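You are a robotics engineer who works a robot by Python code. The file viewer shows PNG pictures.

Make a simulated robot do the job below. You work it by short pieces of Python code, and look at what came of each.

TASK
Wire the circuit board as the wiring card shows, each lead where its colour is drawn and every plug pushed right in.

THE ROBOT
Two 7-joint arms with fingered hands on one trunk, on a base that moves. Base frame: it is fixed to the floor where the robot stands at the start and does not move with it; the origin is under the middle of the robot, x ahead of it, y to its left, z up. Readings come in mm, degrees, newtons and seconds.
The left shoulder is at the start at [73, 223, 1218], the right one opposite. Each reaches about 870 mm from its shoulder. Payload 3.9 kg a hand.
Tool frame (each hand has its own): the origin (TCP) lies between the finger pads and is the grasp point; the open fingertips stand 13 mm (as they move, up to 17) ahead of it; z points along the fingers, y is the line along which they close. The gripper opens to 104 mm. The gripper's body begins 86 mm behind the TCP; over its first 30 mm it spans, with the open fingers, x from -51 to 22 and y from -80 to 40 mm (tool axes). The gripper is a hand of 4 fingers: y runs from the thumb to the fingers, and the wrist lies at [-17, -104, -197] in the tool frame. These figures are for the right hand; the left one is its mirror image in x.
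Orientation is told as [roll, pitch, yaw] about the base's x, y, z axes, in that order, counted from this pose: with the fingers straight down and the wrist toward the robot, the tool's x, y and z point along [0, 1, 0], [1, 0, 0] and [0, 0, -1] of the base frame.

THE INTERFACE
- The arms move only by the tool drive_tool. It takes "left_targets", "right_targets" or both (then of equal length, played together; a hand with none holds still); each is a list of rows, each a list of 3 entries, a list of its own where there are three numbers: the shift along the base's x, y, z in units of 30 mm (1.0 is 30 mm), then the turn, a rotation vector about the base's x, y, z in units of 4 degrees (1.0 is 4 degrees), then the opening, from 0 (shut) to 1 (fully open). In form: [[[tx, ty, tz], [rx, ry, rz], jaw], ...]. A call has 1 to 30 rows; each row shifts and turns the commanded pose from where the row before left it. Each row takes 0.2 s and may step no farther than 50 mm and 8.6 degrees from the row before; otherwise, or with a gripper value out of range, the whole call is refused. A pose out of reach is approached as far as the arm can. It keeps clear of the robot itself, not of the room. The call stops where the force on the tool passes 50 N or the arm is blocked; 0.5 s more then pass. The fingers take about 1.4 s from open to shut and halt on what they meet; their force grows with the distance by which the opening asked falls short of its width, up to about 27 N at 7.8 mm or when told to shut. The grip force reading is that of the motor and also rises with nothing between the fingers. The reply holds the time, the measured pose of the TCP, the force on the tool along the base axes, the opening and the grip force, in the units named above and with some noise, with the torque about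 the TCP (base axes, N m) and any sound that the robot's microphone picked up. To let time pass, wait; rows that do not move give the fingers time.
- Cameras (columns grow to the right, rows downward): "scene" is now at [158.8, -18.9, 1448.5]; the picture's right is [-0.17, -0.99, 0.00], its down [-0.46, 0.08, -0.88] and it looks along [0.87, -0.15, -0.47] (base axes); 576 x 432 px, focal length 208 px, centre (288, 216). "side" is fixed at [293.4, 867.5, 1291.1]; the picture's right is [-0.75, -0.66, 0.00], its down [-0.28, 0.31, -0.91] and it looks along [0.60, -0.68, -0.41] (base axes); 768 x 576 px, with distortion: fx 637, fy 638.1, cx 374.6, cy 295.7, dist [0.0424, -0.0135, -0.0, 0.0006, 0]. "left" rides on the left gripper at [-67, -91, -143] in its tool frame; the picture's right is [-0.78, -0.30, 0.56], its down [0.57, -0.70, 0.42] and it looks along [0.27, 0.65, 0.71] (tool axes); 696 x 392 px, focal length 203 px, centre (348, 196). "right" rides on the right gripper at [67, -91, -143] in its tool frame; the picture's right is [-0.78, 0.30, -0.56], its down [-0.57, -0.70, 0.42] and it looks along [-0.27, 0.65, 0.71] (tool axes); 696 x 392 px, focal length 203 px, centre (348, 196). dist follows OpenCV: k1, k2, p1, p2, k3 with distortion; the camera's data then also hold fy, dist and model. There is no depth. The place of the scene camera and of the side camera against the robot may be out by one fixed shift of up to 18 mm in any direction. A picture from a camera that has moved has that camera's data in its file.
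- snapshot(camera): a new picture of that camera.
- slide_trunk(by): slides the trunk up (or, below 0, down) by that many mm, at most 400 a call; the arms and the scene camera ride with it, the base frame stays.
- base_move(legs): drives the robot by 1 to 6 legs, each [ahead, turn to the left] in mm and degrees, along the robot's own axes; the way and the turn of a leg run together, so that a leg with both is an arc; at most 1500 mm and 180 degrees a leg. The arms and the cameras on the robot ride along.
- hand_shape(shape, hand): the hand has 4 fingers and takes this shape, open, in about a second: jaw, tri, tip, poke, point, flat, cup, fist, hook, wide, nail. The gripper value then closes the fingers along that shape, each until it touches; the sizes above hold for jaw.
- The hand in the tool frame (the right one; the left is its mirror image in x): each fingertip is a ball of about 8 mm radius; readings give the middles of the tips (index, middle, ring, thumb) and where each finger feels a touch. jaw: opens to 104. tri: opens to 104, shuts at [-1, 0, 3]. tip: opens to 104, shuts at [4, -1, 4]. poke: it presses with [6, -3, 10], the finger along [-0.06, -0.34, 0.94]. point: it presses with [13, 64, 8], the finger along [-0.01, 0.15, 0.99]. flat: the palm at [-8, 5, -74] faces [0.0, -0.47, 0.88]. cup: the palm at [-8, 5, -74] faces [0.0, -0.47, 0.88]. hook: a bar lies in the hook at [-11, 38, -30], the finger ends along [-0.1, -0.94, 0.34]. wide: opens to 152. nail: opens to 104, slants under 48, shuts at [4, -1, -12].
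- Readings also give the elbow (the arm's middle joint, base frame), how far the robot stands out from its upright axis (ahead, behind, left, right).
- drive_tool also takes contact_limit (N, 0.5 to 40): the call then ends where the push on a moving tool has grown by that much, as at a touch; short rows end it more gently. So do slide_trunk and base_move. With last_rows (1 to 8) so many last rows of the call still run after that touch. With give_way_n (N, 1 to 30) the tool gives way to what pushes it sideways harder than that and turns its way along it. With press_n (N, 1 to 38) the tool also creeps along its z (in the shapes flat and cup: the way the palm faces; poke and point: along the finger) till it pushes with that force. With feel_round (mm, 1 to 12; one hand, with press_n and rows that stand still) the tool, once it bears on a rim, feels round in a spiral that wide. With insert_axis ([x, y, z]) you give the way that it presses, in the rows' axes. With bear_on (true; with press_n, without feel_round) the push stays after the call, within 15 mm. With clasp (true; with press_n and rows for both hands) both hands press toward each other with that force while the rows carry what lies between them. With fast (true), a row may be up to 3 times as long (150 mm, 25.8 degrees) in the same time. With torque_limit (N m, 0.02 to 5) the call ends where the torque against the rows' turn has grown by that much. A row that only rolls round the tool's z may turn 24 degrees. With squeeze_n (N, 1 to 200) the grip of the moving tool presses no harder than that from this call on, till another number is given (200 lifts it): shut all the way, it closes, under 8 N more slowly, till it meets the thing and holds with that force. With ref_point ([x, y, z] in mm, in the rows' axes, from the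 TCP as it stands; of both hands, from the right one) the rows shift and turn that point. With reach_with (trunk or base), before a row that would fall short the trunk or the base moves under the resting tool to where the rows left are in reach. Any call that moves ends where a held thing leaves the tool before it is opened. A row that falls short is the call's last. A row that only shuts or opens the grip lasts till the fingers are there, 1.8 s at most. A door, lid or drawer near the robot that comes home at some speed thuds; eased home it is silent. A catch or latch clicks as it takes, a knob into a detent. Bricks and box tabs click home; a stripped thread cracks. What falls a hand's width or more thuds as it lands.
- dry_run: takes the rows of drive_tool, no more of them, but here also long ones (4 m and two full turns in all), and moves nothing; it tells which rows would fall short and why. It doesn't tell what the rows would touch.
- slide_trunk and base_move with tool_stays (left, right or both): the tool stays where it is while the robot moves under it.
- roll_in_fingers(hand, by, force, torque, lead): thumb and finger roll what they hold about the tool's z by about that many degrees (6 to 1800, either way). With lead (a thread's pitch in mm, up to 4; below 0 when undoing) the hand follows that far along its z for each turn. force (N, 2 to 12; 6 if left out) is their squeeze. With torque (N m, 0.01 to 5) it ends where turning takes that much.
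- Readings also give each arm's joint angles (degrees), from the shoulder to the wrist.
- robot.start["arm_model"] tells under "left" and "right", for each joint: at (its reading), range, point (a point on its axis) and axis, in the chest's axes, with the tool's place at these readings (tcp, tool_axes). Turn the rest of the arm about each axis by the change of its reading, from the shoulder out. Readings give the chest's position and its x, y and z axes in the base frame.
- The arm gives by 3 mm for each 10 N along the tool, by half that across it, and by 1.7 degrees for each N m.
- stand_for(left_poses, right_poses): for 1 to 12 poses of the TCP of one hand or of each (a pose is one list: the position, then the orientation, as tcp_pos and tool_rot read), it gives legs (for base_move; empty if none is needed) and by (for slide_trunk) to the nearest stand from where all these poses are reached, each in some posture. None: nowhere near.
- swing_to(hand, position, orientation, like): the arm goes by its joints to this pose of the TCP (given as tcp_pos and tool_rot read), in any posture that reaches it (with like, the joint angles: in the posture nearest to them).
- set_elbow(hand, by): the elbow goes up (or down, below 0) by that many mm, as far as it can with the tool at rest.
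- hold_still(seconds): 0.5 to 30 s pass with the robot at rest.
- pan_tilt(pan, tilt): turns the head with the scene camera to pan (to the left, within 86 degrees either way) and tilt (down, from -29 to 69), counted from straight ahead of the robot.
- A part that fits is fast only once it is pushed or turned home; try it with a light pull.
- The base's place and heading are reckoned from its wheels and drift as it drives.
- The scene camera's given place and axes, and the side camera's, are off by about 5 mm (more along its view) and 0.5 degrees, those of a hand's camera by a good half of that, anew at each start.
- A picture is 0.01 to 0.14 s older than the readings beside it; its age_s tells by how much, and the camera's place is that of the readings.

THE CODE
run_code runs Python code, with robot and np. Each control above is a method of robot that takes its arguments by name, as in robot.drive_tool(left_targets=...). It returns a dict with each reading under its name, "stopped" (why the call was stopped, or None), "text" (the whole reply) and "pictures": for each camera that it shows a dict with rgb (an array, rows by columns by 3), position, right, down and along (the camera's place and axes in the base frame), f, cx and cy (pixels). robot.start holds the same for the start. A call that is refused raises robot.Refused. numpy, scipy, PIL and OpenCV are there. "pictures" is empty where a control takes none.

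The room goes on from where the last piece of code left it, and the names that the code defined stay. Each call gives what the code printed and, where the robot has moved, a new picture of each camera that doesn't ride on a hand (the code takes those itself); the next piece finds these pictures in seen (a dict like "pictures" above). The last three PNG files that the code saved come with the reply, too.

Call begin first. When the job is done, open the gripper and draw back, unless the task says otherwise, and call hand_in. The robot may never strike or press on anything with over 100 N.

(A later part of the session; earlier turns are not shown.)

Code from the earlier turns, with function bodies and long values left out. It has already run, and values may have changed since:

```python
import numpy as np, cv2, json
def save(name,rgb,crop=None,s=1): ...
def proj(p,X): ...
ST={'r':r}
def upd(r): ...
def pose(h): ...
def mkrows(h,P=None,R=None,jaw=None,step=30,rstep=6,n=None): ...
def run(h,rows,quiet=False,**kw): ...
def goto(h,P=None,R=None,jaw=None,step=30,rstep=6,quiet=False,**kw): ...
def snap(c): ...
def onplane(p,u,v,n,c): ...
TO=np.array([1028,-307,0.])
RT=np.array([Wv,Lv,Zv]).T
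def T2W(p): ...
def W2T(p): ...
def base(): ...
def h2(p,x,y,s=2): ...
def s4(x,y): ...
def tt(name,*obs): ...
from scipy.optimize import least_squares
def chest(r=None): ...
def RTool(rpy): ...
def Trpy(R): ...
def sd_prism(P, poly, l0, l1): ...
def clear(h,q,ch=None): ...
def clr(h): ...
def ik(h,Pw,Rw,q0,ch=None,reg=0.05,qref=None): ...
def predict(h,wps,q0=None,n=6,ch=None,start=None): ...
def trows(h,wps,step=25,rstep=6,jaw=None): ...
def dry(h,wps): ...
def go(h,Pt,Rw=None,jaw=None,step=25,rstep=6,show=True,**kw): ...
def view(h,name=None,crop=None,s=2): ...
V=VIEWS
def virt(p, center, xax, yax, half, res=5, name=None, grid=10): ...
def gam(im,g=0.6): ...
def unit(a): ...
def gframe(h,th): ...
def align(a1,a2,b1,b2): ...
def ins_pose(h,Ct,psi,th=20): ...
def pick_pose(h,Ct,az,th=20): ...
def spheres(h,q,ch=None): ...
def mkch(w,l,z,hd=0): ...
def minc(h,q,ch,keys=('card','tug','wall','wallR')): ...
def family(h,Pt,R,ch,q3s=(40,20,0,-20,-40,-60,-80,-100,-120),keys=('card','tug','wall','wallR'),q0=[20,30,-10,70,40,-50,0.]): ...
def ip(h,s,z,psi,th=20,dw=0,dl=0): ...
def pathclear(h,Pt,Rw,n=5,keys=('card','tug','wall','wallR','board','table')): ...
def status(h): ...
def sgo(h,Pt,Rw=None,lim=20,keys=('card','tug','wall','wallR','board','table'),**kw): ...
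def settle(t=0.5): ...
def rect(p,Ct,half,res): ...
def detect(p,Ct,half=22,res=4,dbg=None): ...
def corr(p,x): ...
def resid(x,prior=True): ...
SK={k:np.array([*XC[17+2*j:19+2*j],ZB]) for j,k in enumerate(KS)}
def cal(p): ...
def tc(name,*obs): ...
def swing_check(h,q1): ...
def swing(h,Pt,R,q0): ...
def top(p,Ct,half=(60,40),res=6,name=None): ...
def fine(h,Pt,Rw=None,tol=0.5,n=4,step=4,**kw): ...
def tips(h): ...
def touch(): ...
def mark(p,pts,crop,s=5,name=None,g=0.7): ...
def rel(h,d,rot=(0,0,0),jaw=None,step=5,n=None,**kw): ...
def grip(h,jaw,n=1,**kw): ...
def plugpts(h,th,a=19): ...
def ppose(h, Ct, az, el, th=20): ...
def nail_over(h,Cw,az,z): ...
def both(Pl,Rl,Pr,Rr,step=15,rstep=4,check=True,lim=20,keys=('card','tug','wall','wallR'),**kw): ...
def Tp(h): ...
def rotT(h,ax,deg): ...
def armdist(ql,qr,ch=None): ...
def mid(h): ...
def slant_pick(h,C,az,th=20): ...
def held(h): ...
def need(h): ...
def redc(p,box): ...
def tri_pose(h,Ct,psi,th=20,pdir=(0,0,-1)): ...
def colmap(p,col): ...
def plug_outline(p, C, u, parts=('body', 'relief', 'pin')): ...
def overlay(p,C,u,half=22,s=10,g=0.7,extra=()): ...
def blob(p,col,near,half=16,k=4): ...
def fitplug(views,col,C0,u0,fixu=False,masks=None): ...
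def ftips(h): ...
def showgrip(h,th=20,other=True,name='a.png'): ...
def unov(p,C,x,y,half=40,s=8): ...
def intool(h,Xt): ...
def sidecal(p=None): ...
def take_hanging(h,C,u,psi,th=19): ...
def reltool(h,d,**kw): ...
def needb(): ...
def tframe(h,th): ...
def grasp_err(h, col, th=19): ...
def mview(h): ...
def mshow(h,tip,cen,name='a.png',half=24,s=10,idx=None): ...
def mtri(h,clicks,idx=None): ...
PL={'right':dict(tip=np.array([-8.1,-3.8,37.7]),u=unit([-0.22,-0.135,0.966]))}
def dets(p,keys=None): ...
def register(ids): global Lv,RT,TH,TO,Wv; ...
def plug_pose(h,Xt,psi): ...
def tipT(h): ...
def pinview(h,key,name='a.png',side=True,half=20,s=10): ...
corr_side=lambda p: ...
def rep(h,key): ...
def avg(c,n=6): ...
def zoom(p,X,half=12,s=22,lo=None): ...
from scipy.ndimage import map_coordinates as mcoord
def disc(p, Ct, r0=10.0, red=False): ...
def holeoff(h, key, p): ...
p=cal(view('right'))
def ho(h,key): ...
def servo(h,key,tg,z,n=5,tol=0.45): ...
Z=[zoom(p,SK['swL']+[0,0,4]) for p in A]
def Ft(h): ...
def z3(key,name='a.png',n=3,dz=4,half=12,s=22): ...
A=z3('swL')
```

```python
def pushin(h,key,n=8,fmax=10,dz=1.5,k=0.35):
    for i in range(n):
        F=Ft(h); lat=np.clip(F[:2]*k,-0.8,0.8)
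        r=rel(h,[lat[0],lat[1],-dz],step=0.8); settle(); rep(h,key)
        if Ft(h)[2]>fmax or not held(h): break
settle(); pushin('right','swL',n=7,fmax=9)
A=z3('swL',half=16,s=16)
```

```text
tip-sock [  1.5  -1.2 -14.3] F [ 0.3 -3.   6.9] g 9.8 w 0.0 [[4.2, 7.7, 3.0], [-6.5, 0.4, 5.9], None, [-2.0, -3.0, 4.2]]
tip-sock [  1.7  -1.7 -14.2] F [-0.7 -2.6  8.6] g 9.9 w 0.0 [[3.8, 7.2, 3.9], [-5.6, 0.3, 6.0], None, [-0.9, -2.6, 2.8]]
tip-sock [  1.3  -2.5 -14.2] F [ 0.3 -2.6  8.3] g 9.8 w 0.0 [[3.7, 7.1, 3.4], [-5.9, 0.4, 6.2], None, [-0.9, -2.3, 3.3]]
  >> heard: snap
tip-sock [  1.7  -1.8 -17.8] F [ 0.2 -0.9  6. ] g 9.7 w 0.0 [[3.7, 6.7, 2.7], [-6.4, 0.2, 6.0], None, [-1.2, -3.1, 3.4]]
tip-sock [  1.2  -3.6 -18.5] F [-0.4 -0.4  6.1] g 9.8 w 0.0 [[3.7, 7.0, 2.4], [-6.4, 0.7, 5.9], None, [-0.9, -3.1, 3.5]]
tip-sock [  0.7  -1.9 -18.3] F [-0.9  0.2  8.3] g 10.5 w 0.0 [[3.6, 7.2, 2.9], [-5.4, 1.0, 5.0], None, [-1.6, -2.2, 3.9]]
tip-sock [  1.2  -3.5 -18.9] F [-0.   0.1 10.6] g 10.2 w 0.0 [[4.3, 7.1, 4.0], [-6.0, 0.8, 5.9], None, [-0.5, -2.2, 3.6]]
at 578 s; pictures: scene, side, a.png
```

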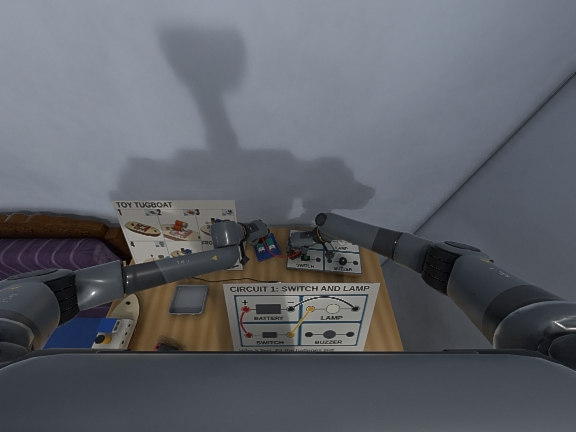

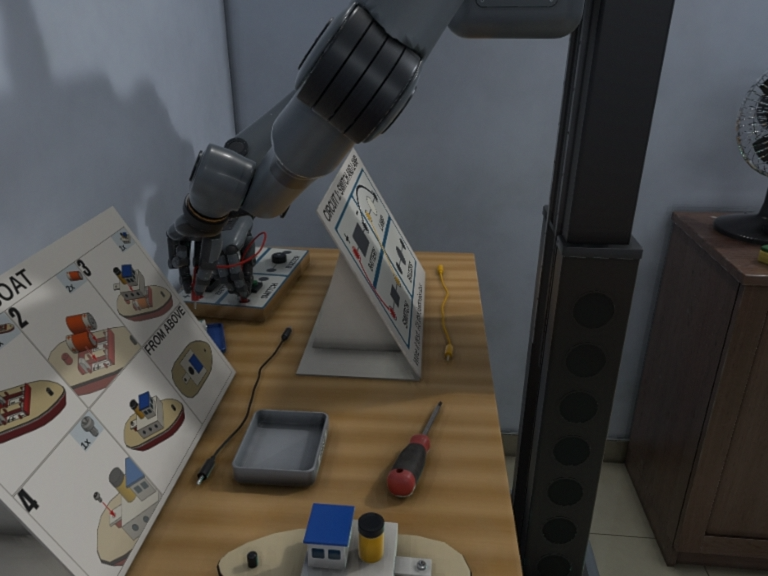

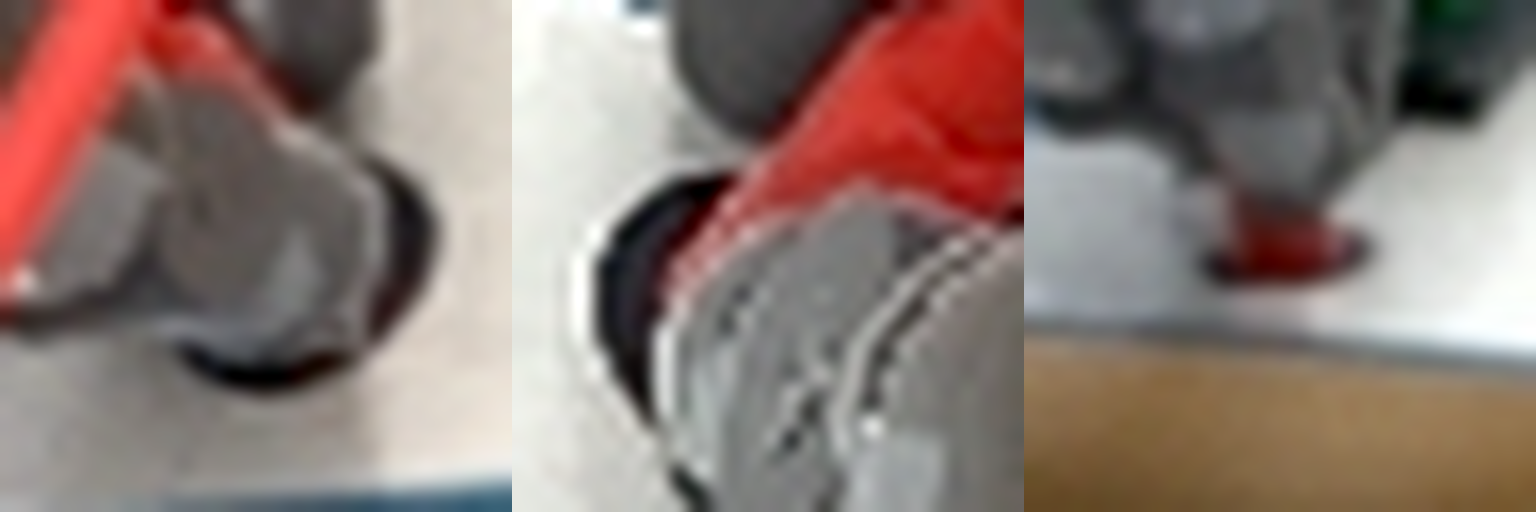

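```python
for i in range(8):
    rel('right',[0,0,1.2],step=1.2); settle(); rep('right','swL')
    if Ft('right')[2]<-1.0: break
rel('right',[0,0,-0.8],step=1); settle(); rep('right','swL')
grip('right',0.22); settle(); rep('right','swL'); print(ftips('right'))
A=z3('swL',half=32,s=8,dz=15)
```

```text
tip-sock [  1.1  -3.6 -18.7] F [-0.5  0.6  7. ] g 10.1 w 0.0 [[4.2, 7.5, 4.0], [-6.5, 1.1, 5.8], None, [-0.2, -2.6, 2.5]]
tip-sock [  1.1  -3.5 -18.6] F [-0.2  0.4  5. ] g 10.3 w 0.0 [[3.7, 7.1, 4.5], [-6.3, 0.7, 5.8], None, [-0.7, -2.2, 2.8]]
tip-sock [  0.9  -3.5 -18.7] F [-0.3  0.   4.9] g 9.8 w 0.0 [[3.6, 7.0, 3.8], [-6.3, 0.2, 6.3], None, [-0.8, -2.6, 3.1]]
tip-sock [  0.9  -3.6 -18.6] F [-1.1  0.3  2.7] g 10.1 w 0.0 [[3.4, 7.2, 4.1], [-6.2, 0.8, 5.2], None, [-0.3, -2.1, 2.8]]
tip-sock [  0.6  -5.  -16.9] F [-0.5  2.5 -0.1] g 9.8 w 0.0 [[4.1, 8.1, 4.1], [-5.8, 0.7, 5.8], None, [0.8, -1.6, 3.0]]
tip-sock [  0.7  -5.  -16.9] F [-0.8  2.6 -0.1] g 10.2 w 0.0 [[4.2, 9.0, 3.8], [-6.2, 0.8, 5.8], None, [0.1, -1.5, 2.3]]
tip-sock [  0.6  -5.3 -16.7] F [ 0.   2.8 -1.6] g 9.7 w 0.0 [[4.6, 7.7, 3.8], [-5.6, 0.7, 5.7], None, [0.0, -2.1, 3.5]]
tip-sock [  0.7  -4.7 -17.1] F [-0.4  2.4 -0.8] g 10.0 w 0.0 [[3.8, 7.4, 3.4], [-5.6, 1.3, 4.8], None, [-0.3, -1.7, 3.1]]
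Traceback (most recent call last):
  File "code109", line 6, in <module>
    grip('right',0.22); settle(); rep('right','swL'); print(ftips('right'))
                                  ~~~^^^^^^^^^^^^^^^
  File "code100", line 4, in rep
    r=ST['r']; print('tip-sock',(tipT(h)-SK[key]).round(1),'F',(RT.T@np.array(r.get(h+'_mean force',r[h+'_ft_force']))).round(1),'g',r[h+'_finger_force'],'w',r[h+'_width'],r[h+'_touch'])
                                                                                                                                                                            ~^^^^^^^^^^^^
KeyError: 'right_touch'
at 587 s; pictures: scene, side
```

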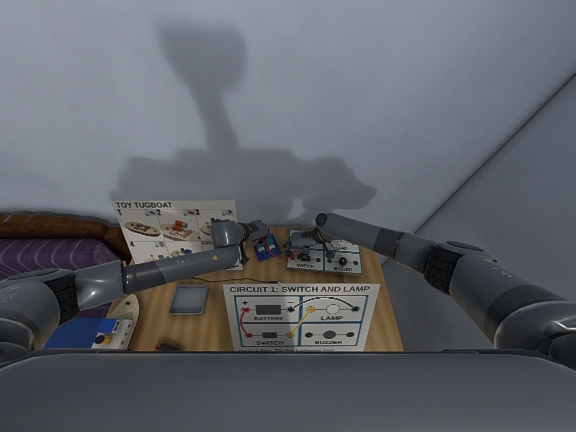

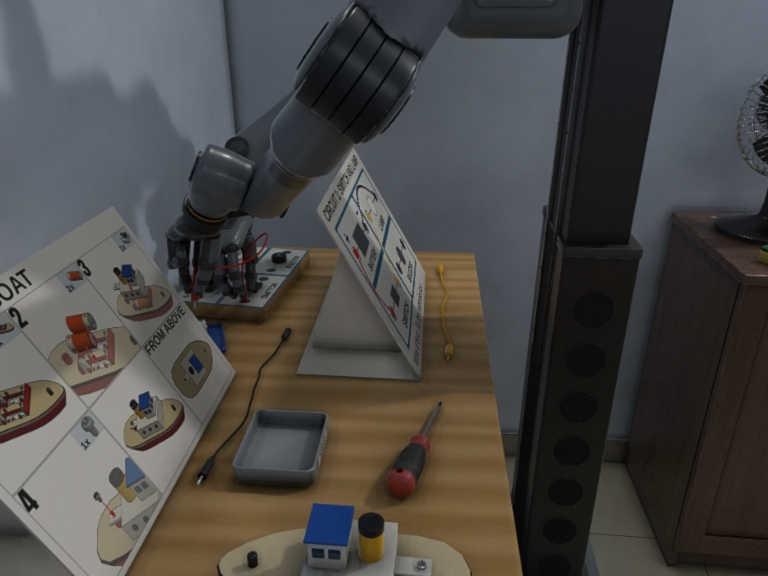

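```python
def rep(h,key):
    r=ST['r']; print('tip-sock',(tipT(h)-SK[key]).round(1),'F',(RT.T@np.array(r.get(h+'_mean force',r[h+'_ft_force']))).round(1),'g',r[h+'_finger_force'],'w',r[h+'_width'],r.get(h+'_touch'))
rep('right','swL'); print(ftips('right'))
rel('right',[4,2,14],step=3,contact_limit=3); rep('right','swL')
grip('right',0.32)
A=z3('swL',half=42,s=6,dz=25)
```

```text
tip-sock [  0.1  -6.4 -18. ] F [ 0.1 -0.1 -0.2] g 0.1 w 25.7 None
[[8.8, 19.9, 3.7], [-11.0, 19.0, 4.1], [-29.9, -6.9, -53.6], [0.2, -20.2, 2.5]]
tip-sock [ 3.9 -3.8 -2.4] F [-0.6  0.2  0.3] g 0.0 w 25.7 None
at 590 s; pictures: scene, side, a.png
```

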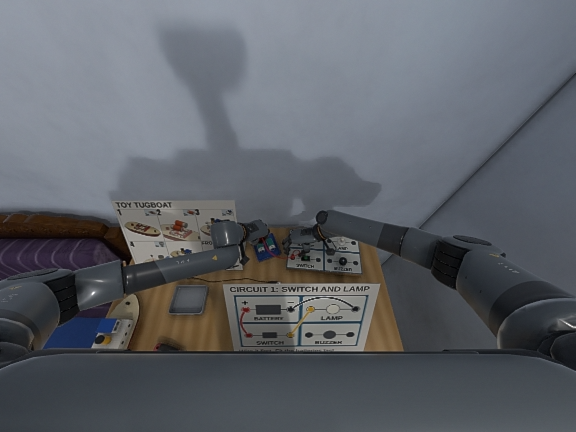

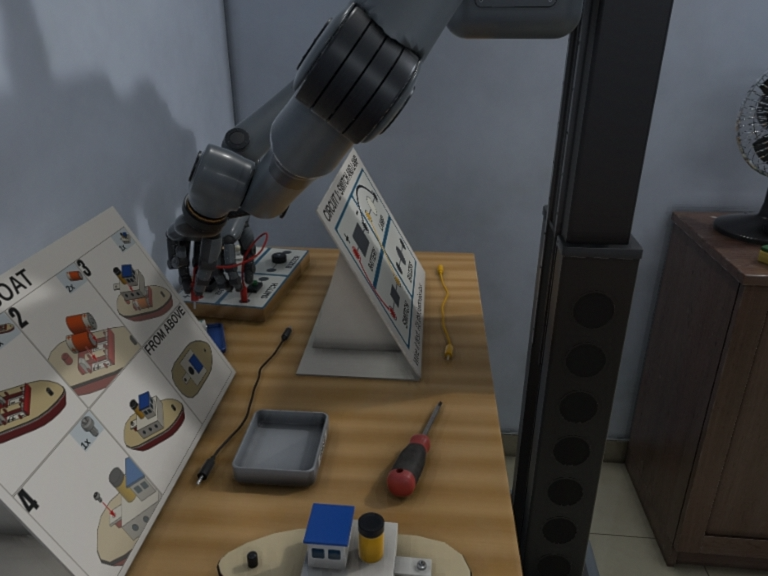

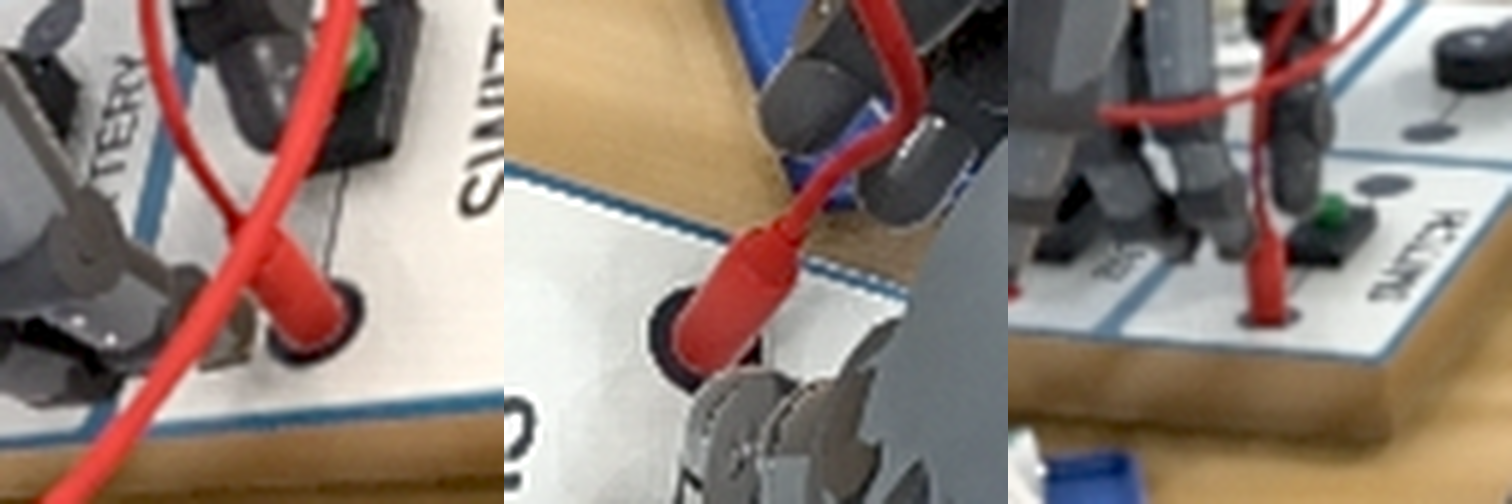

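```python
rel('right',[30,-5,35],step=5,contact_limit=3); status('right')
rel('right',[0,-30,50],step=8,contact_limit=3); status('right')
pl=view('left');pr=view('right')
save('a.png',np.vstack([gam(pl['rgb'],0.75),gam(pr['rgb'],0.75)]),s=1.5)
for psi in (0,-10,-20,-30,-40,-50,-60,-70,-80):
    print('psi',psi); 
    q=predict('left',[plug_pose('left',SK['batP']+[0,40,90],psi),plug_pose('left',SK['batP']+[0,0,-16],psi)])
```

```text
right T [461.9 350.2 861.9] [13.  -7.9 74.9] clear (58, 'wall', 'housing') q [ 43  33 -70  69 110 -40 -59] F [0.7 0.1 0.2] w 34.6 g 0.1
right T [460.  319.8 911.2] [13.  -7.9 75. ] clear (54, 'wall', 'housing') q [ 45  44 -71  82 110 -40 -53] F [ 0.  -0.5  0.1] w 34.6 g 0.0
view 133 left [ 329.5  502.6 1003.2]
view 134 right [ 400.1  222.  1049.5]
psi 0
-> [510.32 390.7  916.78] err 0.0 q [ 18.  16. -56.  83. -18. -58.  71.] {'card': (44, 'fore'), 'tug': (52, 'ring'), 'wall': (54, 'index')}
-> [510.32 350.7  810.78] err 0.0 q [ 23.   3. -61.  50. -30. -43.  90.] {'card': (-4, 'fore'), 'table': (58, 'thumb'), 'board': (27, 'thumb'), 'wall': (54, 'index')}
psi -10
-> [510.15 391.62 916.78] err 0.0 q [ 19.  20. -57.  86. -12. -51.  63.] {'card': (49, 'fore'), 'tug': (52, 'ring'), 'wall': (56, 'index')}
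-> [510.15 351.62 810.78] err 0.0 q [ 22.   6. -60.  53. -27. -35.  80.] {'card': (-4, 'fore'), 'table': (58, 'thumb'), 'board': (27, 'thumb'), 'wall': (56, 'index')}
psi -20
-> [510.15 392.54 916.78] err 0.0 q [ 21.  25. -58.  88.  -4. -45.  54.] {'card': (58, 'fore'), 'tug': (53, 'ring'), 'wall': (59, 'ring')}
-> [510.15 352.54 810.78] err 0.0 q [ 22.   8. -59.  55. -21. -28.  66.] {'card': (-1, 'fore'), 'table': (58, 'thumb'), 'board': (27, 'thumb'), 'wall': (59, 'ring')}
psi -30
-> [510.3  393.46 916.78] err 0.0 q [ 25.  30. -62.  89.   6. -38.  46.] {'card': (65, 'cam'), 'tug': (53, 'ring'), 'wall': (54, 'ring')}
-> [510.3  353.46 810.78] err 0.0 q [ 23.  11. -60.  57.  -8. -22.  50.] {'card': (7, 'fore'), 'tug': (73, 'housing'), 'table': (58, 'thumb'), 'board': (27, 'thumb'), 'wall': (54, 'ring')}
psi -40
-> [510.62 394.33 916.78] err 0.0 q [ 30.  35. -67.  89.  18. -31.  37.] {'card': (66, 'cam'), 'tug': (53, 'ring'), 'wall': (50, 'ring')}
-> [510.62 354.33 810.78] err 0.0 q [ 28.  15. -67.  58.  10. -17.  35.] {'card': (22, 'fore'), 'tug': (45, 'housing'), 'table': (58, 'thumb'), 'board': (27, 'thumb'), 'wall': (50, 'ring')}
psi -50
-> [511.08 395.14 916.78] err 0.0 q [ 39.  39. -76.  89.  33. -24.  26.] {'card': (67, 'cam'), 'tug': (53, 'ring'), 'wall': (48, 'ring')}
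-> [511.08 355.14 810.78] err 0.0 q [ 37.  19. -79.  59.  32. -11.  22.] {'card': (51, 'fore'), 'tug': (19, 'housing'), 'table': (58, 'thumb'), 'board': (27, 'thumb'), 'wall': (48, 'ring')}
psi -60
-> [511.67 395.85 916.78] err 0.0 q [ 52.  41. -90.  87.  52. -14.  14.] {'card': (68, 'cam'), 'tug': (38, 'housing'), 'wall': (34, 'housing')}
-> [511.67 355.85 810.78] err 0.1 q [  52.   20. -103.   57.   62.    1.   11.] {'tug': (-1, 'housing'), 'table': (58, 'thumb'), 'board': (27, 'thumb'), 'wall': (34, 'housing')}
psi -70
-> [512.38 396.45 916.78] err 0.1 q [  75.   36. -122.   82.   62.    9.   23.] {'card': (69, 'cam'), 'tug': (31, 'housing'), 'wall': (9, 'housing')}
-> [512.38 356.45 810.78] err 0.1 q [  64.   11. -134.   48.   62.   21.   33.] {'tug': (15, 'housing'), 'table': (58, 'thumb'), 'board': (27, 'thumb'), 'wall': (9, 'housing')}
psi -80
-> [513.18 396.92 916.78] err 0.1 q [  81.   28. -136.   74.   53.   25.   35.] {'card': (70, 'cam'), 'tug': (31, 'housing'), 'wall': (-9, 'housing')}
-> [513.18 356.92 810.78] err 0.3 q [  59.    4. -147.   28.   50.   37.   50.] {'tug': (10, 'fore'), 'table': (58, 'thumb'), 'board': (27, 'thumb'), 'wall': (-9, 'housing')}
at 595 s; pictures: scene, side, a.png
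```

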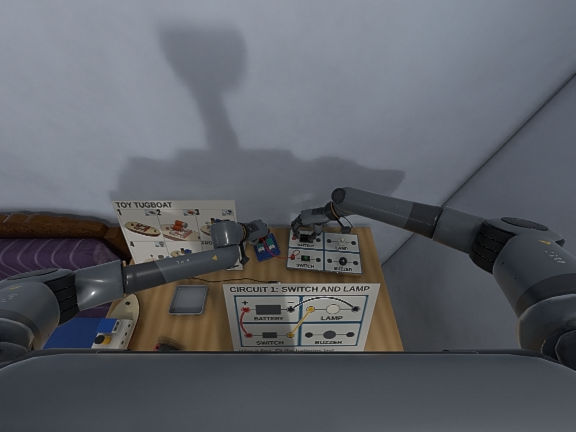

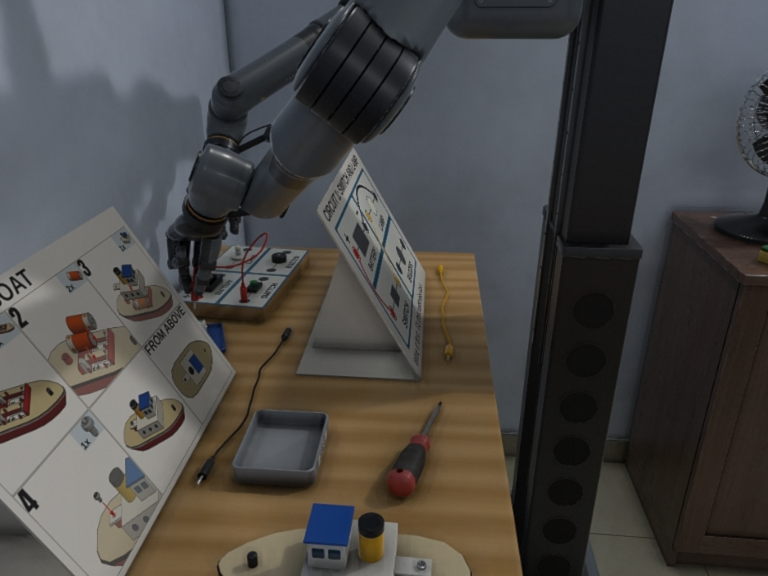

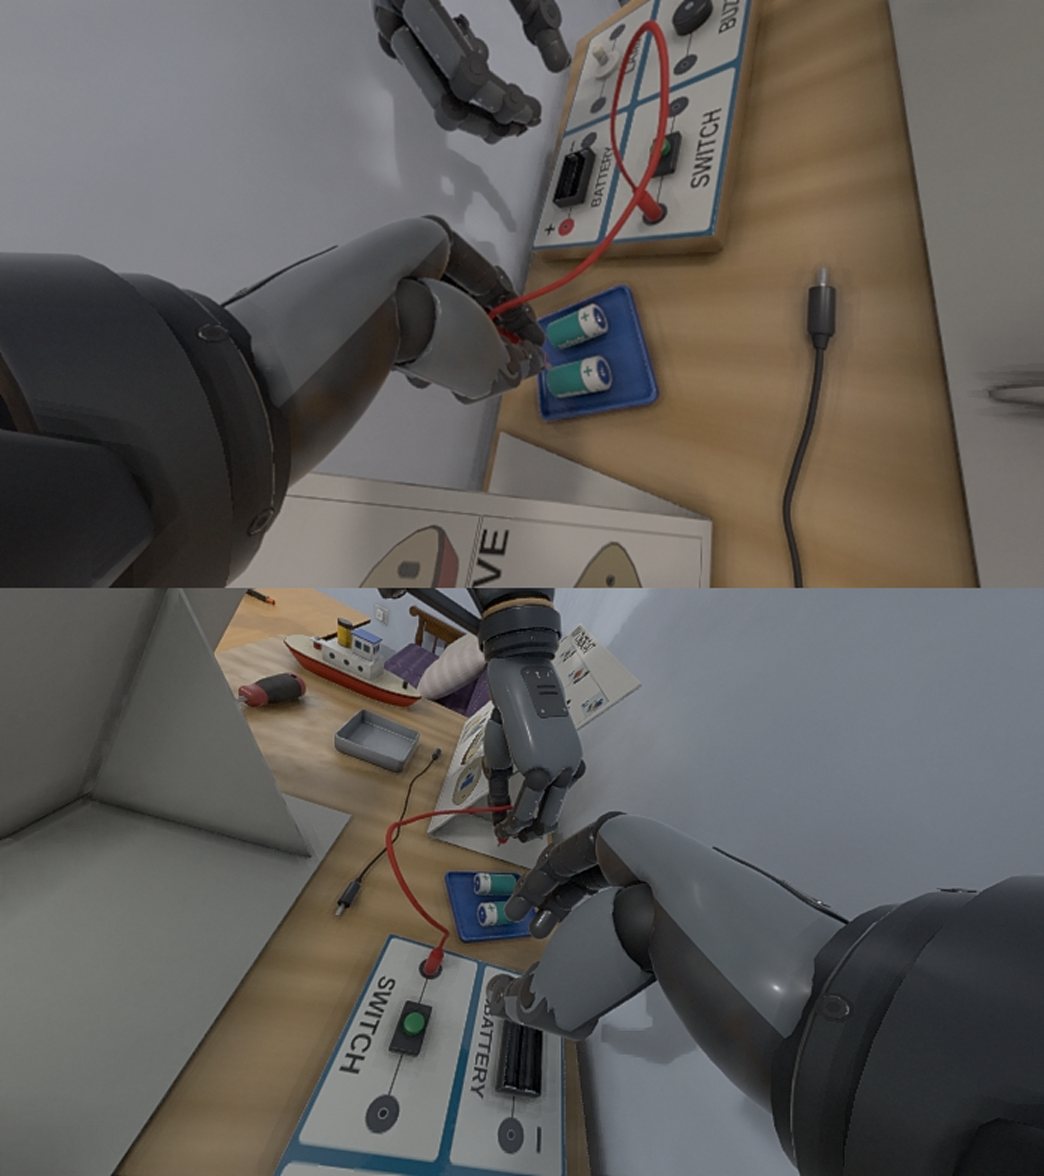

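```python
base()
c0,C0=chest()
for dz in (-60,0,50):
    ch=(c0+[0,0,dz],C0); print('chest',dz)
    for psi in (-10,-20,-30,-40,-45):
        Pt,R=plug_pose('left',SK['batP']+[0,0,-16],psi)
        f=family('left',Pt,R,ch,q3s=(-50,-60,-70,-80,-90,-100,-110),q0=[28,15,-60,58,10,-17,35])
        print(psi,[(int(q[2]),int(q[3]),int(q[5]),c[0],c[1][:2]) for q,c in f])
```

```text
base w,l,head [-43.2 384.1] -0.4 out [571.0, 242.0, 476.0, 447.0] chest [764.7, -20.6, 1406.0]
chest -60
-10 [(-50, 69, -43, -39, 'ca'), (-60, 70, -45, -31, 'ca'), (-70, 71, -47, -14, 'ca'), (-80, 72, -47, 5, 'ca'), (-90, 73, -48, 24, 'ca'), (-100, 74, -48, 42, 'ca'), (-110, 75, -47, 56, 'ca')]
-20 [(-50, 72, -38, -38, 'ca'), (-60, 72, -39, -26, 'ca'), (-70, 73, -39, -9, 'ca'), (-80, 74, -39, 11, 'ca'), (-90, 74, -38, 30, 'ca'), (-100, 74, -38, 48, 'ca'), (-110, 74, -37, 59, 'wa')]
-30 [(-50, 74, -34, -34, 'ca'), (-60, 74, -33, -18, 'ca'), (-70, 74, -31, 1, 'ca'), (-80, 74, -30, 20, 'ca'), (-90, 74, -29, 39, 'ca'), (-100, 73, -28, 54, 'wa'), (-110, 73, -27, 54, 'wa')]
-40 [(-50, 75, -33, -22, 'ca'), (-60, 75, -29, -4, 'ca'), (-70, 75, -26, 15, 'ca'), (-80, 74, -23, 33, 'ca'), (-90, 73, -20, 50, 'ca'), (-100, 71, -17, 50, 'wa'), (-110, 69, -15, 50, 'wa')]
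-45 [(-50, 75, -33, -13, 'ca'), (-60, 75, -28, 5, 'ca'), (-70, 75, -24, 24, 'ca'), (-80, 74, -20, 41, 'ca'), (-90, 72, -16, 49, 'wa'), (-100, 69, -12, 49, 'wa'), (-110, 65, -8, 49, 'wa')]
chest 0
-10 [(-50, 51, -32, -11, 'ca'), (-60, 52, -34, -4, 'ca'), (-70, 53, -36, 5, 'ca'), (-80, 54, -38, 17, 'ca'), (-90, 55, -39, 29, 'ca'), (-100, 56, -39, 40, 'ca'), (-110, 57, -40, 51, 'ca')]
-20 [(-50, 54, -26, -9, 'ca'), (-60, 54, -27, 0, 'ca'), (-70, 55, -28, 10, 'ca'), (-80, 55, -29, 22, 'ca'), (-90, 56, -29, 35, 'ca'), (-100, 56, -30, 47, 'ca'), (-110, 57, -30, 57, 'ca')]
-30 [(-50, 56, -23, -2, 'ca'), (-60, 56, -21, 7, 'ca'), (-70, 56, -21, 18, 'ca'), (-80, 55, -20, 30, 'ca'), (-90, 55, -19, 43, 'ca'), (-100, 54, -19, 54, 'wa'), (-110, 54, -19, 54, 'wa')]
-40 [(-50, 59, -22, 6, 'ca'), (-60, 58, -19, 15, 'ca'), (-70, 57, -16, 26, 'ca'), (-80, 55, -12, 39, 'ca'), (-90, 52, -9, 50, 'wa'), (-100, 47, -5, 50, 'wa'), (-110, 45, -6, 50, 'wa')]
-45 [(-50, 59, -23, 12, 'ca'), (-60, 59, -19, 18, 'tu'), (-70, 58, -15, 30, 'tu'), (-80, 56, -10, 44, 'ca'), (-90, 51, -4, 49, 'wa')]
chest 50
-10 [(-50, 26, -20, 18, 'ca'), (-60, 27, -22, 20, 'ca'), (-70, 28, -24, 23, 'ca'), (-80, 30, -26, 27, 'ca'), (-90, 31, -27, 32, 'ca'), (-100, 33, -28, 37, 'ca'), (-110, 34, -29, 43, 'ca')]
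-20 [(-50, 28, -12, 22, 'ca'), (-60, 29, -14, 25, 'ca'), (-70, 29, -15, 29, 'ca'), (-80, 30, -16, 33, 'ca'), (-90, 31, -18, 39, 'ca'), (-100, 32, -19, 44, 'ca'), (-110, 33, -20, 50, 'ca')]
-30 [(-50, 30, -6, 28, 'ca'), (-60, 25, -2, 37, 'ca'), (-70, 24, -1, 47, 'ca'), (-80, 24, -2, 50, 'ca'), (-90, 25, -4, 54, 'ca'), (-100, 25, -6, 54, 'wa'), (-110, 25, -8, 54, 'wa')]
-40 [(-50, 38, -11, 23, 'tu'), (-60, 37, -8, 32, 'tu'), (-70, 31, -1, 44, 'ca')]
-45 [(-50, 40, -14, 9, 'tu'), (-60, 40, -10, 11, 'tu'), (-70, 39, -6, 17, 'tu'), (-80, 34, 0, 40, 'tu')]
at 595 s; pictures: none, as the robot has not moved
```

```python
def camat(h,Pt,R):
    m=1 if h=='right' else -1; p0=cal(V[133] if h=='left' else V[134]); q=dict(p0); Rr=R@p0['R'].T
    q['position']=T2W(Pt)+Rr@(p0['position']-p0['tcp'])
    for k in ('right','down','along'): q[k]=Rr@p0[k]
    return q
def free_px(h,uv):
    x,y=uv
    if h=='left': x=696-x
    if not(10<x<686 and 10<y<382): return False
    return x<312 or y<135 or (y>315 and x<430)
def camsearch(h,X,cands,other=None):
    out=[]; q0=np.array(ST['r'][h+'_joint angles'])
    for Pt,rpy in cands:
        R=RTool(rpy); p=camat(h,Pt,R); uv=proj(p,T2W(X))
        if not free_px(h,uv): continue
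        q,e=ik(h,T2W(Pt),R,q0)
        if e>1 or abs(q[5])<12: continue
        c=minc(h,q,None,('card','tug','wall','wallR','board'))
        ad=999 if other is None else (armdist(other,q) if h=='right' else armdist(q,other))[0]
        d=W2T(p['position'])-X; z=(T2W(X)-p['position'])@p['along']
        if c[0]>35 and ad>35: out.append((round(z),round(np.linalg.norm(d)),Pt,rpy,d.round(0),uv.round(0),c,ad,q.round(0)))
    out.sort(key=lambda o:o[0]+o[1]); return out
Pt,R=plug_pose('left',SK['batP']+[0,0,-16],-25); qL=family('left',Pt,R,chest(),q3s=(-70,-80,-90),q0=[28,15,-60,58,10,-17,35])[-1][0]; print(qL.round(0))
cands=[([w,l,z],[ro,pi,ya]) for w in (440,470,500,520) for l in (190,220,250) for z in (850,880) for ro in (10,25) for pi in (-10,10) for ya in (20,35,70,85)]
for o in camsearch('right',SK['batP'],cands,qL)[:12]: print(o)
```

```text
[ 39.  18. -90.  56. -16. -25.  96.]
(221, 246, [520, 250, 850], [10, -10, 20], array([-114., -102.,  193.]), array([250., 204.]), (48, 'wall', 'ring'), 53, array([  59.,   45., -104.,   79.,  164.,   18.,  -57.]))
(225, 260, [520, 220, 850], [10, -10, 20], array([-114., -132.,  193.]), array([231., 186.]), (48, 'wall', 'ring'), 82, array([  57.,   48., -101.,   80.,  160.,   15.,  -57.]))
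(238, 253, [500, 250, 850], [10, 10, 20], array([-85., -84., 223.]), array([276., 177.]), (42, 'wall', 'palm'), 46, array([ 22.,  33., -51.,  81.,  37., -44.,  27.]))
(237, 256, [500, 250, 850], [10, -10, 20], array([-134., -102.,  193.]), array([265., 197.]), (56, 'card', 'housing'), 51, array([  58.,   47., -103.,   84.,  164.,   20.,  -60.]))
(242, 259, [520, 250, 850], [10, -10, 35], array([-110., -132.,  193.]), array([270., 196.]), (38, 'wall', 'ring'), 47, array([ 19.,  36., -48.,  79.,  61., -23., -11.]))
(239, 264, [500, 220, 850], [10, 10, 20], array([ -85., -114.,  223.]), array([259., 158.]), (42, 'wall', 'palm'), 75, array([ 22.,  37., -51.,  81.,  41., -42.,  24.]))
(241, 269, [500, 220, 850], [10, -10, 20], array([-134., -132.,  193.]), array([247., 180.]), (64, 'card', 'housing'), 81, array([  55.,   51., -100.,   84.,  161.,   17.,  -60.]))
(240, 270, [520, 250, 880], [10, -10, 20], array([-114., -102.,  223.]), array([246., 220.]), (48, 'wall', 'ring'), 59, array([  68.,   46., -112.,   86.,  164.,   21.,  -50.]))
(251, 261, [500, 250, 850], [10, 10, 35], array([ -87., -102.,  223.]), array([297., 170.]), (37, 'wall', 'ring'), 36, array([ 32.,  39., -63.,  79.,  57., -38.,  11.]))
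(253, 265, [470, 250, 850], [10, 10, 20], array([-115.,  -84.,  223.]), array([296., 164.]), (44, 'card', 'fore'), 49, array([ 15.,  33., -47.,  87.,  32., -46.,  27.]))
(240, 279, [500, 190, 850], [10, 10, 20], array([ -85., -144.,  223.]), array([242., 140.]), (42, 'wall', 'palm'), 105, array([ 22.,  41., -51.,  82.,  46., -40.,  21.]))
(256, 268, [500, 250, 850], [10, -10, 35], array([-130., -132.,  193.]), array([285., 192.]), (38, 'card', 'fore'), 45, array([ 14.,  35., -44.,  83.,  56., -25., -11.]))
at 595 s; pictures: none, as the robot has not moved
```

```python
cands=[([w,l,z],[ro,pi,ya]) for w in (440,465,490,515) for l in (200,230,260) for z in (840,870) for ro in (0,15,30) for pi in (-25,-10,5) for ya in (60,75,90)]
for o in camsearch('right',SK['batP'],cands,qL)[:12]: print(o)
```

```text
(252, 260, [515, 260, 840], [0, -25, 60], array([-127., -178.,  142.]), array([294., 203.]), (47, 'board', 'thumb'), 36, array([ 24.,  34., -43.,  63., 121., -34., -92.]))
(264, 271, [515, 260, 840], [15, -25, 60], array([ -96., -202.,  153.]), array([306., 215.]), (37, 'wall', 'ring'), 40, array([ 36.,  24., -40.,  35., 125., -57., -95.]))
(266, 271, [515, 260, 840], [0, -25, 75], array([-100., -208.,  142.]), array([310., 209.]), (46, 'wall', 'ring'), 38, array([  34.,   28.,  -43.,   44.,  124.,  -54., -105.]))
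(268, 273, [490, 260, 840], [0, -25, 60], array([-152., -178.,  142.]), array([310., 207.]), (47, 'card', 'fore'), 46, array([ 20.,  37., -44.,  71., 120., -31., -91.]))
(263, 278, [515, 260, 870], [0, -25, 60], array([-127., -178.,  172.]), array([282., 218.]), (49, 'wall', 'ring'), 40, array([ 23.,  40., -46.,  73., 119., -30., -85.]))
(268, 277, [515, 230, 840], [0, -10, 60], array([-113., -184.,  174.]), array([303., 169.]), (44, 'wall', 'ring'), 54, array([ 36.,  44., -66.,  72., 109., -23., -62.]))
(271, 282, [515, 230, 840], [0, -25, 60], array([-127., -208.,  142.]), array([290., 187.]), (47, 'board', 'thumb'), 65, array([ 23.,  35., -41.,  61., 123., -38., -95.]))
(277, 288, [515, 260, 870], [0, -25, 75], array([-100., -208.,  172.]), array([298., 224.]), (46, 'wall', 'ring'), 42, array([ 31.,  35., -46.,  57., 124., -50., -98.]))
(276, 289, [515, 260, 870], [15, -25, 60], array([ -96., -202.,  183.]), array([298., 232.]), (37, 'wall', 'ring'), 44, array([ 32.,  33., -44.,  52., 127., -51., -87.]))
(280, 290, [490, 260, 870], [0, -25, 60], array([-152., -178.,  172.]), array([298., 222.]), (63, 'card', 'fore'), 49, array([ 20.,  43., -47.,  80., 119., -27., -83.]))
(285, 290, [490, 260, 870], [0, -10, 60], array([-138., -154.,  204.]), array([311., 203.]), (69, 'wall', 'ring'), 36, array([ 35.,  50., -72.,  88.,  85., -17., -35.]))
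(286, 294, [515, 230, 840], [15, -25, 60], array([ -96., -232.,  153.]), array([302., 202.]), (37, 'wall', 'ring'), 69, array([ 37.,  24., -35.,  28., 123., -62., -98.]))
at 595 s; pictures: none, as the robot has not moved
```

```python
Rc=RTool([0,-22,66])
predict('right',[([490,240,920],Rc),([500,240,870],Rc)])
sgo('right',[490,240,920],Rc,step=12,rstep=4); sgo('right',[500,240,870],Rc,step=10)
psiL=-27
sgo('left',*plug_pose('left',SK['batP']+[-20,60,110],psiL),step=8,rstep=3); need('left')
print(ST['r']['left_elbow'])
pl=view('left');pr=view('right')
save('a.png',np.vstack([gam(pl['rgb'],0.75),gam(pr['rgb'],0.75)]),s=1.5)
```

```text
-> [490, 240, 920] err 0.0 q [ 26.  53. -52.  88. 121. -30. -77.] {'wall': (64, 'housing')}
-> [500, 240, 870] err 0.0 q [ 26.  43. -49.  73. 122. -35. -87.] {'board': (79, 'thumb'), 'wall': (62, 'ring')}
right T [490.2 239.5 918.5] [  0.2 -21.8  65.6] clear (73, 'wall', 'ring') q [ 27  53 -53  87 121 -30 -77] F [-0.  -0.2  0.3] w 34.3 g 0.0
right T [501.  244.3 871.5] [ -0.1 -22.1  65.9] clear (62, 'wall', 'ring') q [ 26  43 -49  74 121 -35 -86] F [ 0.1 -0.6  0.3] w 34.3 g 0.1
left T [492.  411.8 938.1] [ -0.9  -7.4 -27.1] clear (74, 'wall', 'ring') q [ 21  34 -60  97   4 -43  48] F [ 0.4 -0.  -0.2] w 2.7 g 13.3
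[708.2, 380.2, 1175.3]
view 135 left [ 365.7  403.4 1068.1]
view 136 right [383.  144.  969.4]
at 602 s; pictures: scene, side, a.png
```

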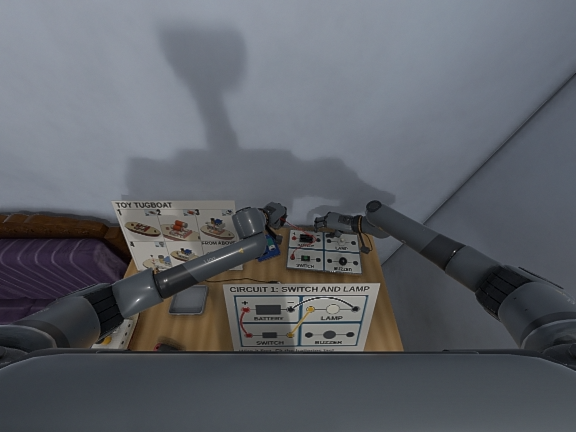

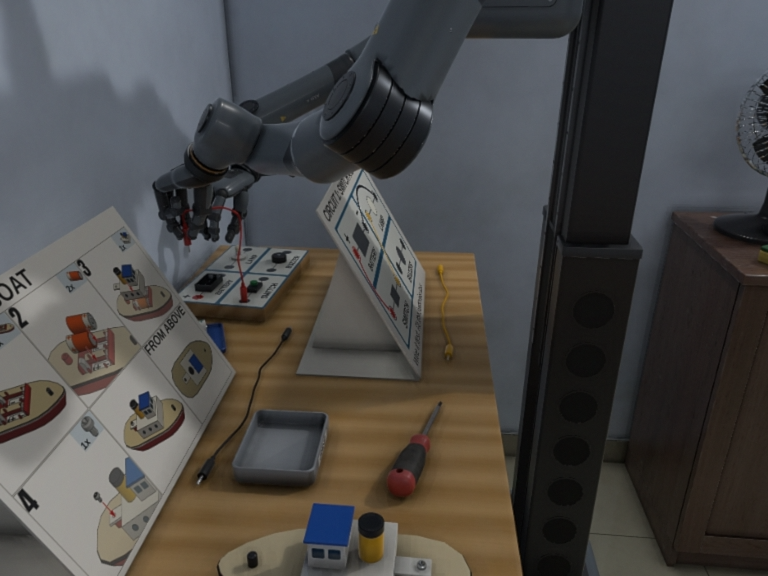

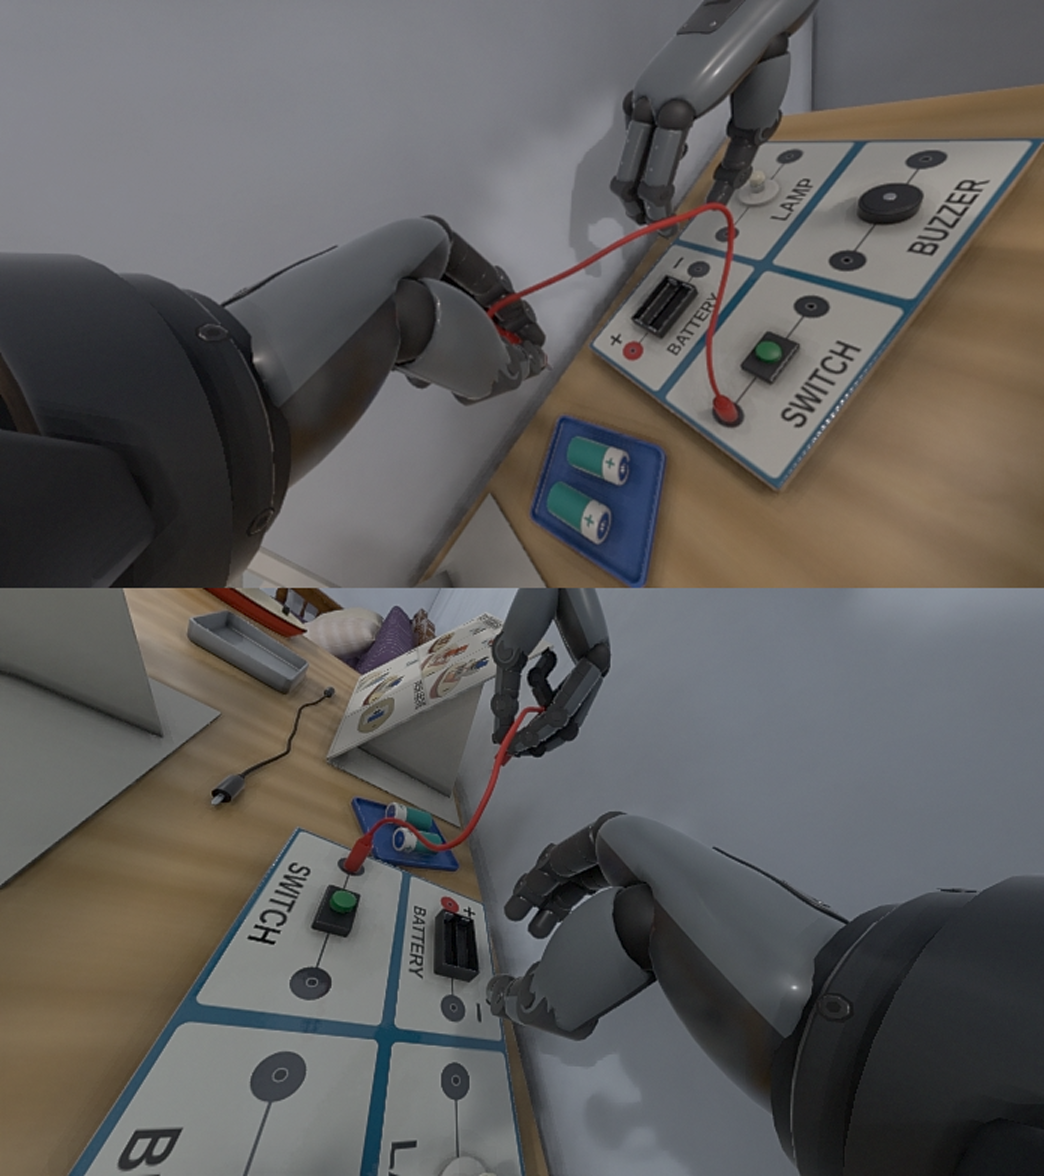

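```python
r=upd(robot.set_elbow(hand='left',by=110)); status('left'); print(r['left_elbow'],r['stopped']); need('left')
predict('left',[plug_pose('left',SK['batP']+[0,0,dz],psiL) for dz in (60,20,-16)])
```

```text
left T [491.3 410.4 936.5] [ -0.8  -7.5 -27.1] clear (74, 'wall', 'ring') q [ 51  46 -97  97  -3 -36  92] F [-1.3  0.6 -0.1] w 1.4 g 13.4
[773.9, 457.5, 1287.4] None
-> [510.24 353.19 886.78] err 0.0 q [ 49.  30. -96.  78.  -4. -34.  93.] {'wall': (55, 'ring')}
-> [510.24 353.19 846.78] err 0.0 q [ 45.  25. -95.  67. -10. -29.  96.] {'card': (68, 'fore'), 'board': (63, 'thumb'), 'wall': (55, 'ring')}
-> [510.24 353.19 810.78] err 0.0 q [ 41.  19. -93.  55. -18. -23.  99.] {'card': (44, 'fore'), 'table': (58, 'thumb'), 'board': (27, 'thumb'), 'wall': (55, 'ring')}
at 603 s; pictures: scene, side
```

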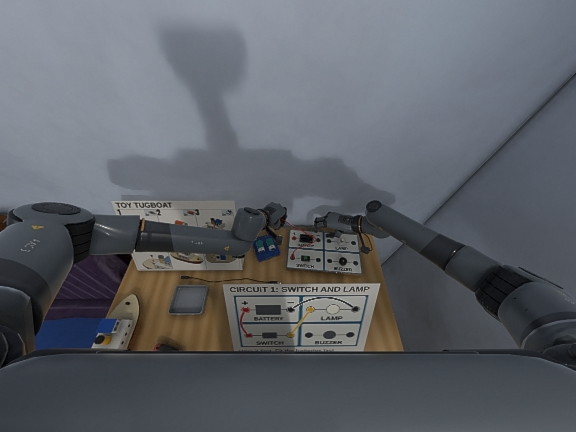

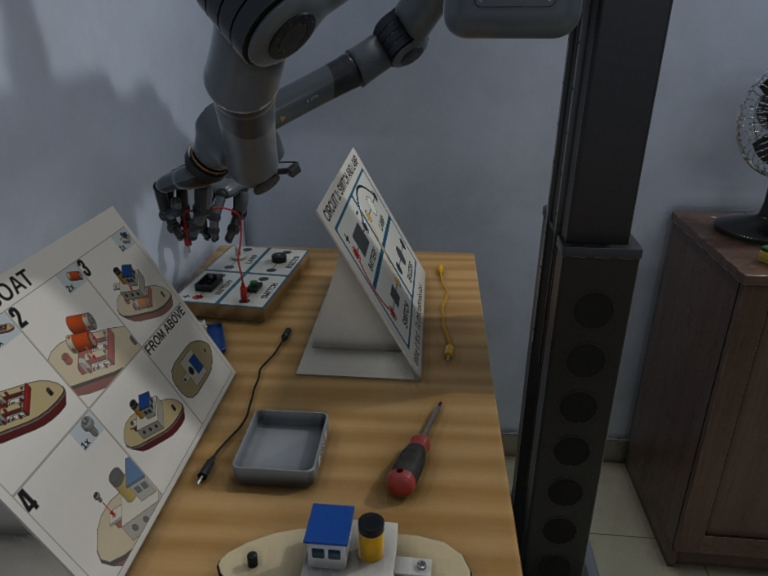

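```python
sgo('left',*plug_pose('left',SK['batP']+[0,10,60],psiL),step=8); need('left')
sgo('left',*plug_pose('left',SK['batP']+[0,0,20],psiL),step=6); need('left')
print(armdist(ST['r']['left_joint angles'],ST['r']['right_joint angles']))
pinview('left','batP',name='b.png',half=24,s=8)
save('a.png',np.vstack([gam(V[-1]['rgb'],0.75),gam(V[-2]['rgb'],0.75)]),s=1.5)
```

```text
left T [509.1 364.  888.2] [ -1.2  -7.6 -27. ] clear (56, 'wall', 'ring') q [ 49  32 -96  80  -4 -33  93] F [ 1.1 -0.4  0.4] w 1.4 g 12.9
left T [509.4 354.2 847.5] [ -0.9  -8.1 -27.1] clear (56, 'wall', 'ring') q [ 45  25 -95  68 -11 -28  97] F [ 0.8  0.8 -0.8] w 1.4 g 13.1
(55, 'index', 'index')
view 137 right [383.  144.  969.4]
view 138 left [381.1 347.2 977.2]
right {'batP': (np.float64(0.4), np.float64(-2.3)), 'batM': (np.float64(0.8), np.float64(-2.1)), 'lampL': (np.float64(1.1), np.float64(-2.1)), 'swL': (np.float64(0.9), np.float64(-2.2)), 'swR': (np.float64(1.0), np.float64(-2.3)), 'bzL': (np.float64(1.3), np.float64(-2.3))}
left {'batP': (np.float64(-1.7), np.float64(-0.1)), 'batM': (np.float64(-1.6), np.float64(0.1)), 'lampL': (np.float64(-1.5), np.float64(0.3)), 'lampR': (np.float64(-1.8), np.float64(0.7)), 'swR': (np.float64(-1.5), np.float64(0.2)), 'bzL': (np.float64(-1.4), np.float64(0.4)), 'bzR': (np.float64(-1.1), np.float64(1.5))}
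tip-sock [-0.7  0.8 20.9]
at 608 s; pictures: scene, side, b.png, a.png
```

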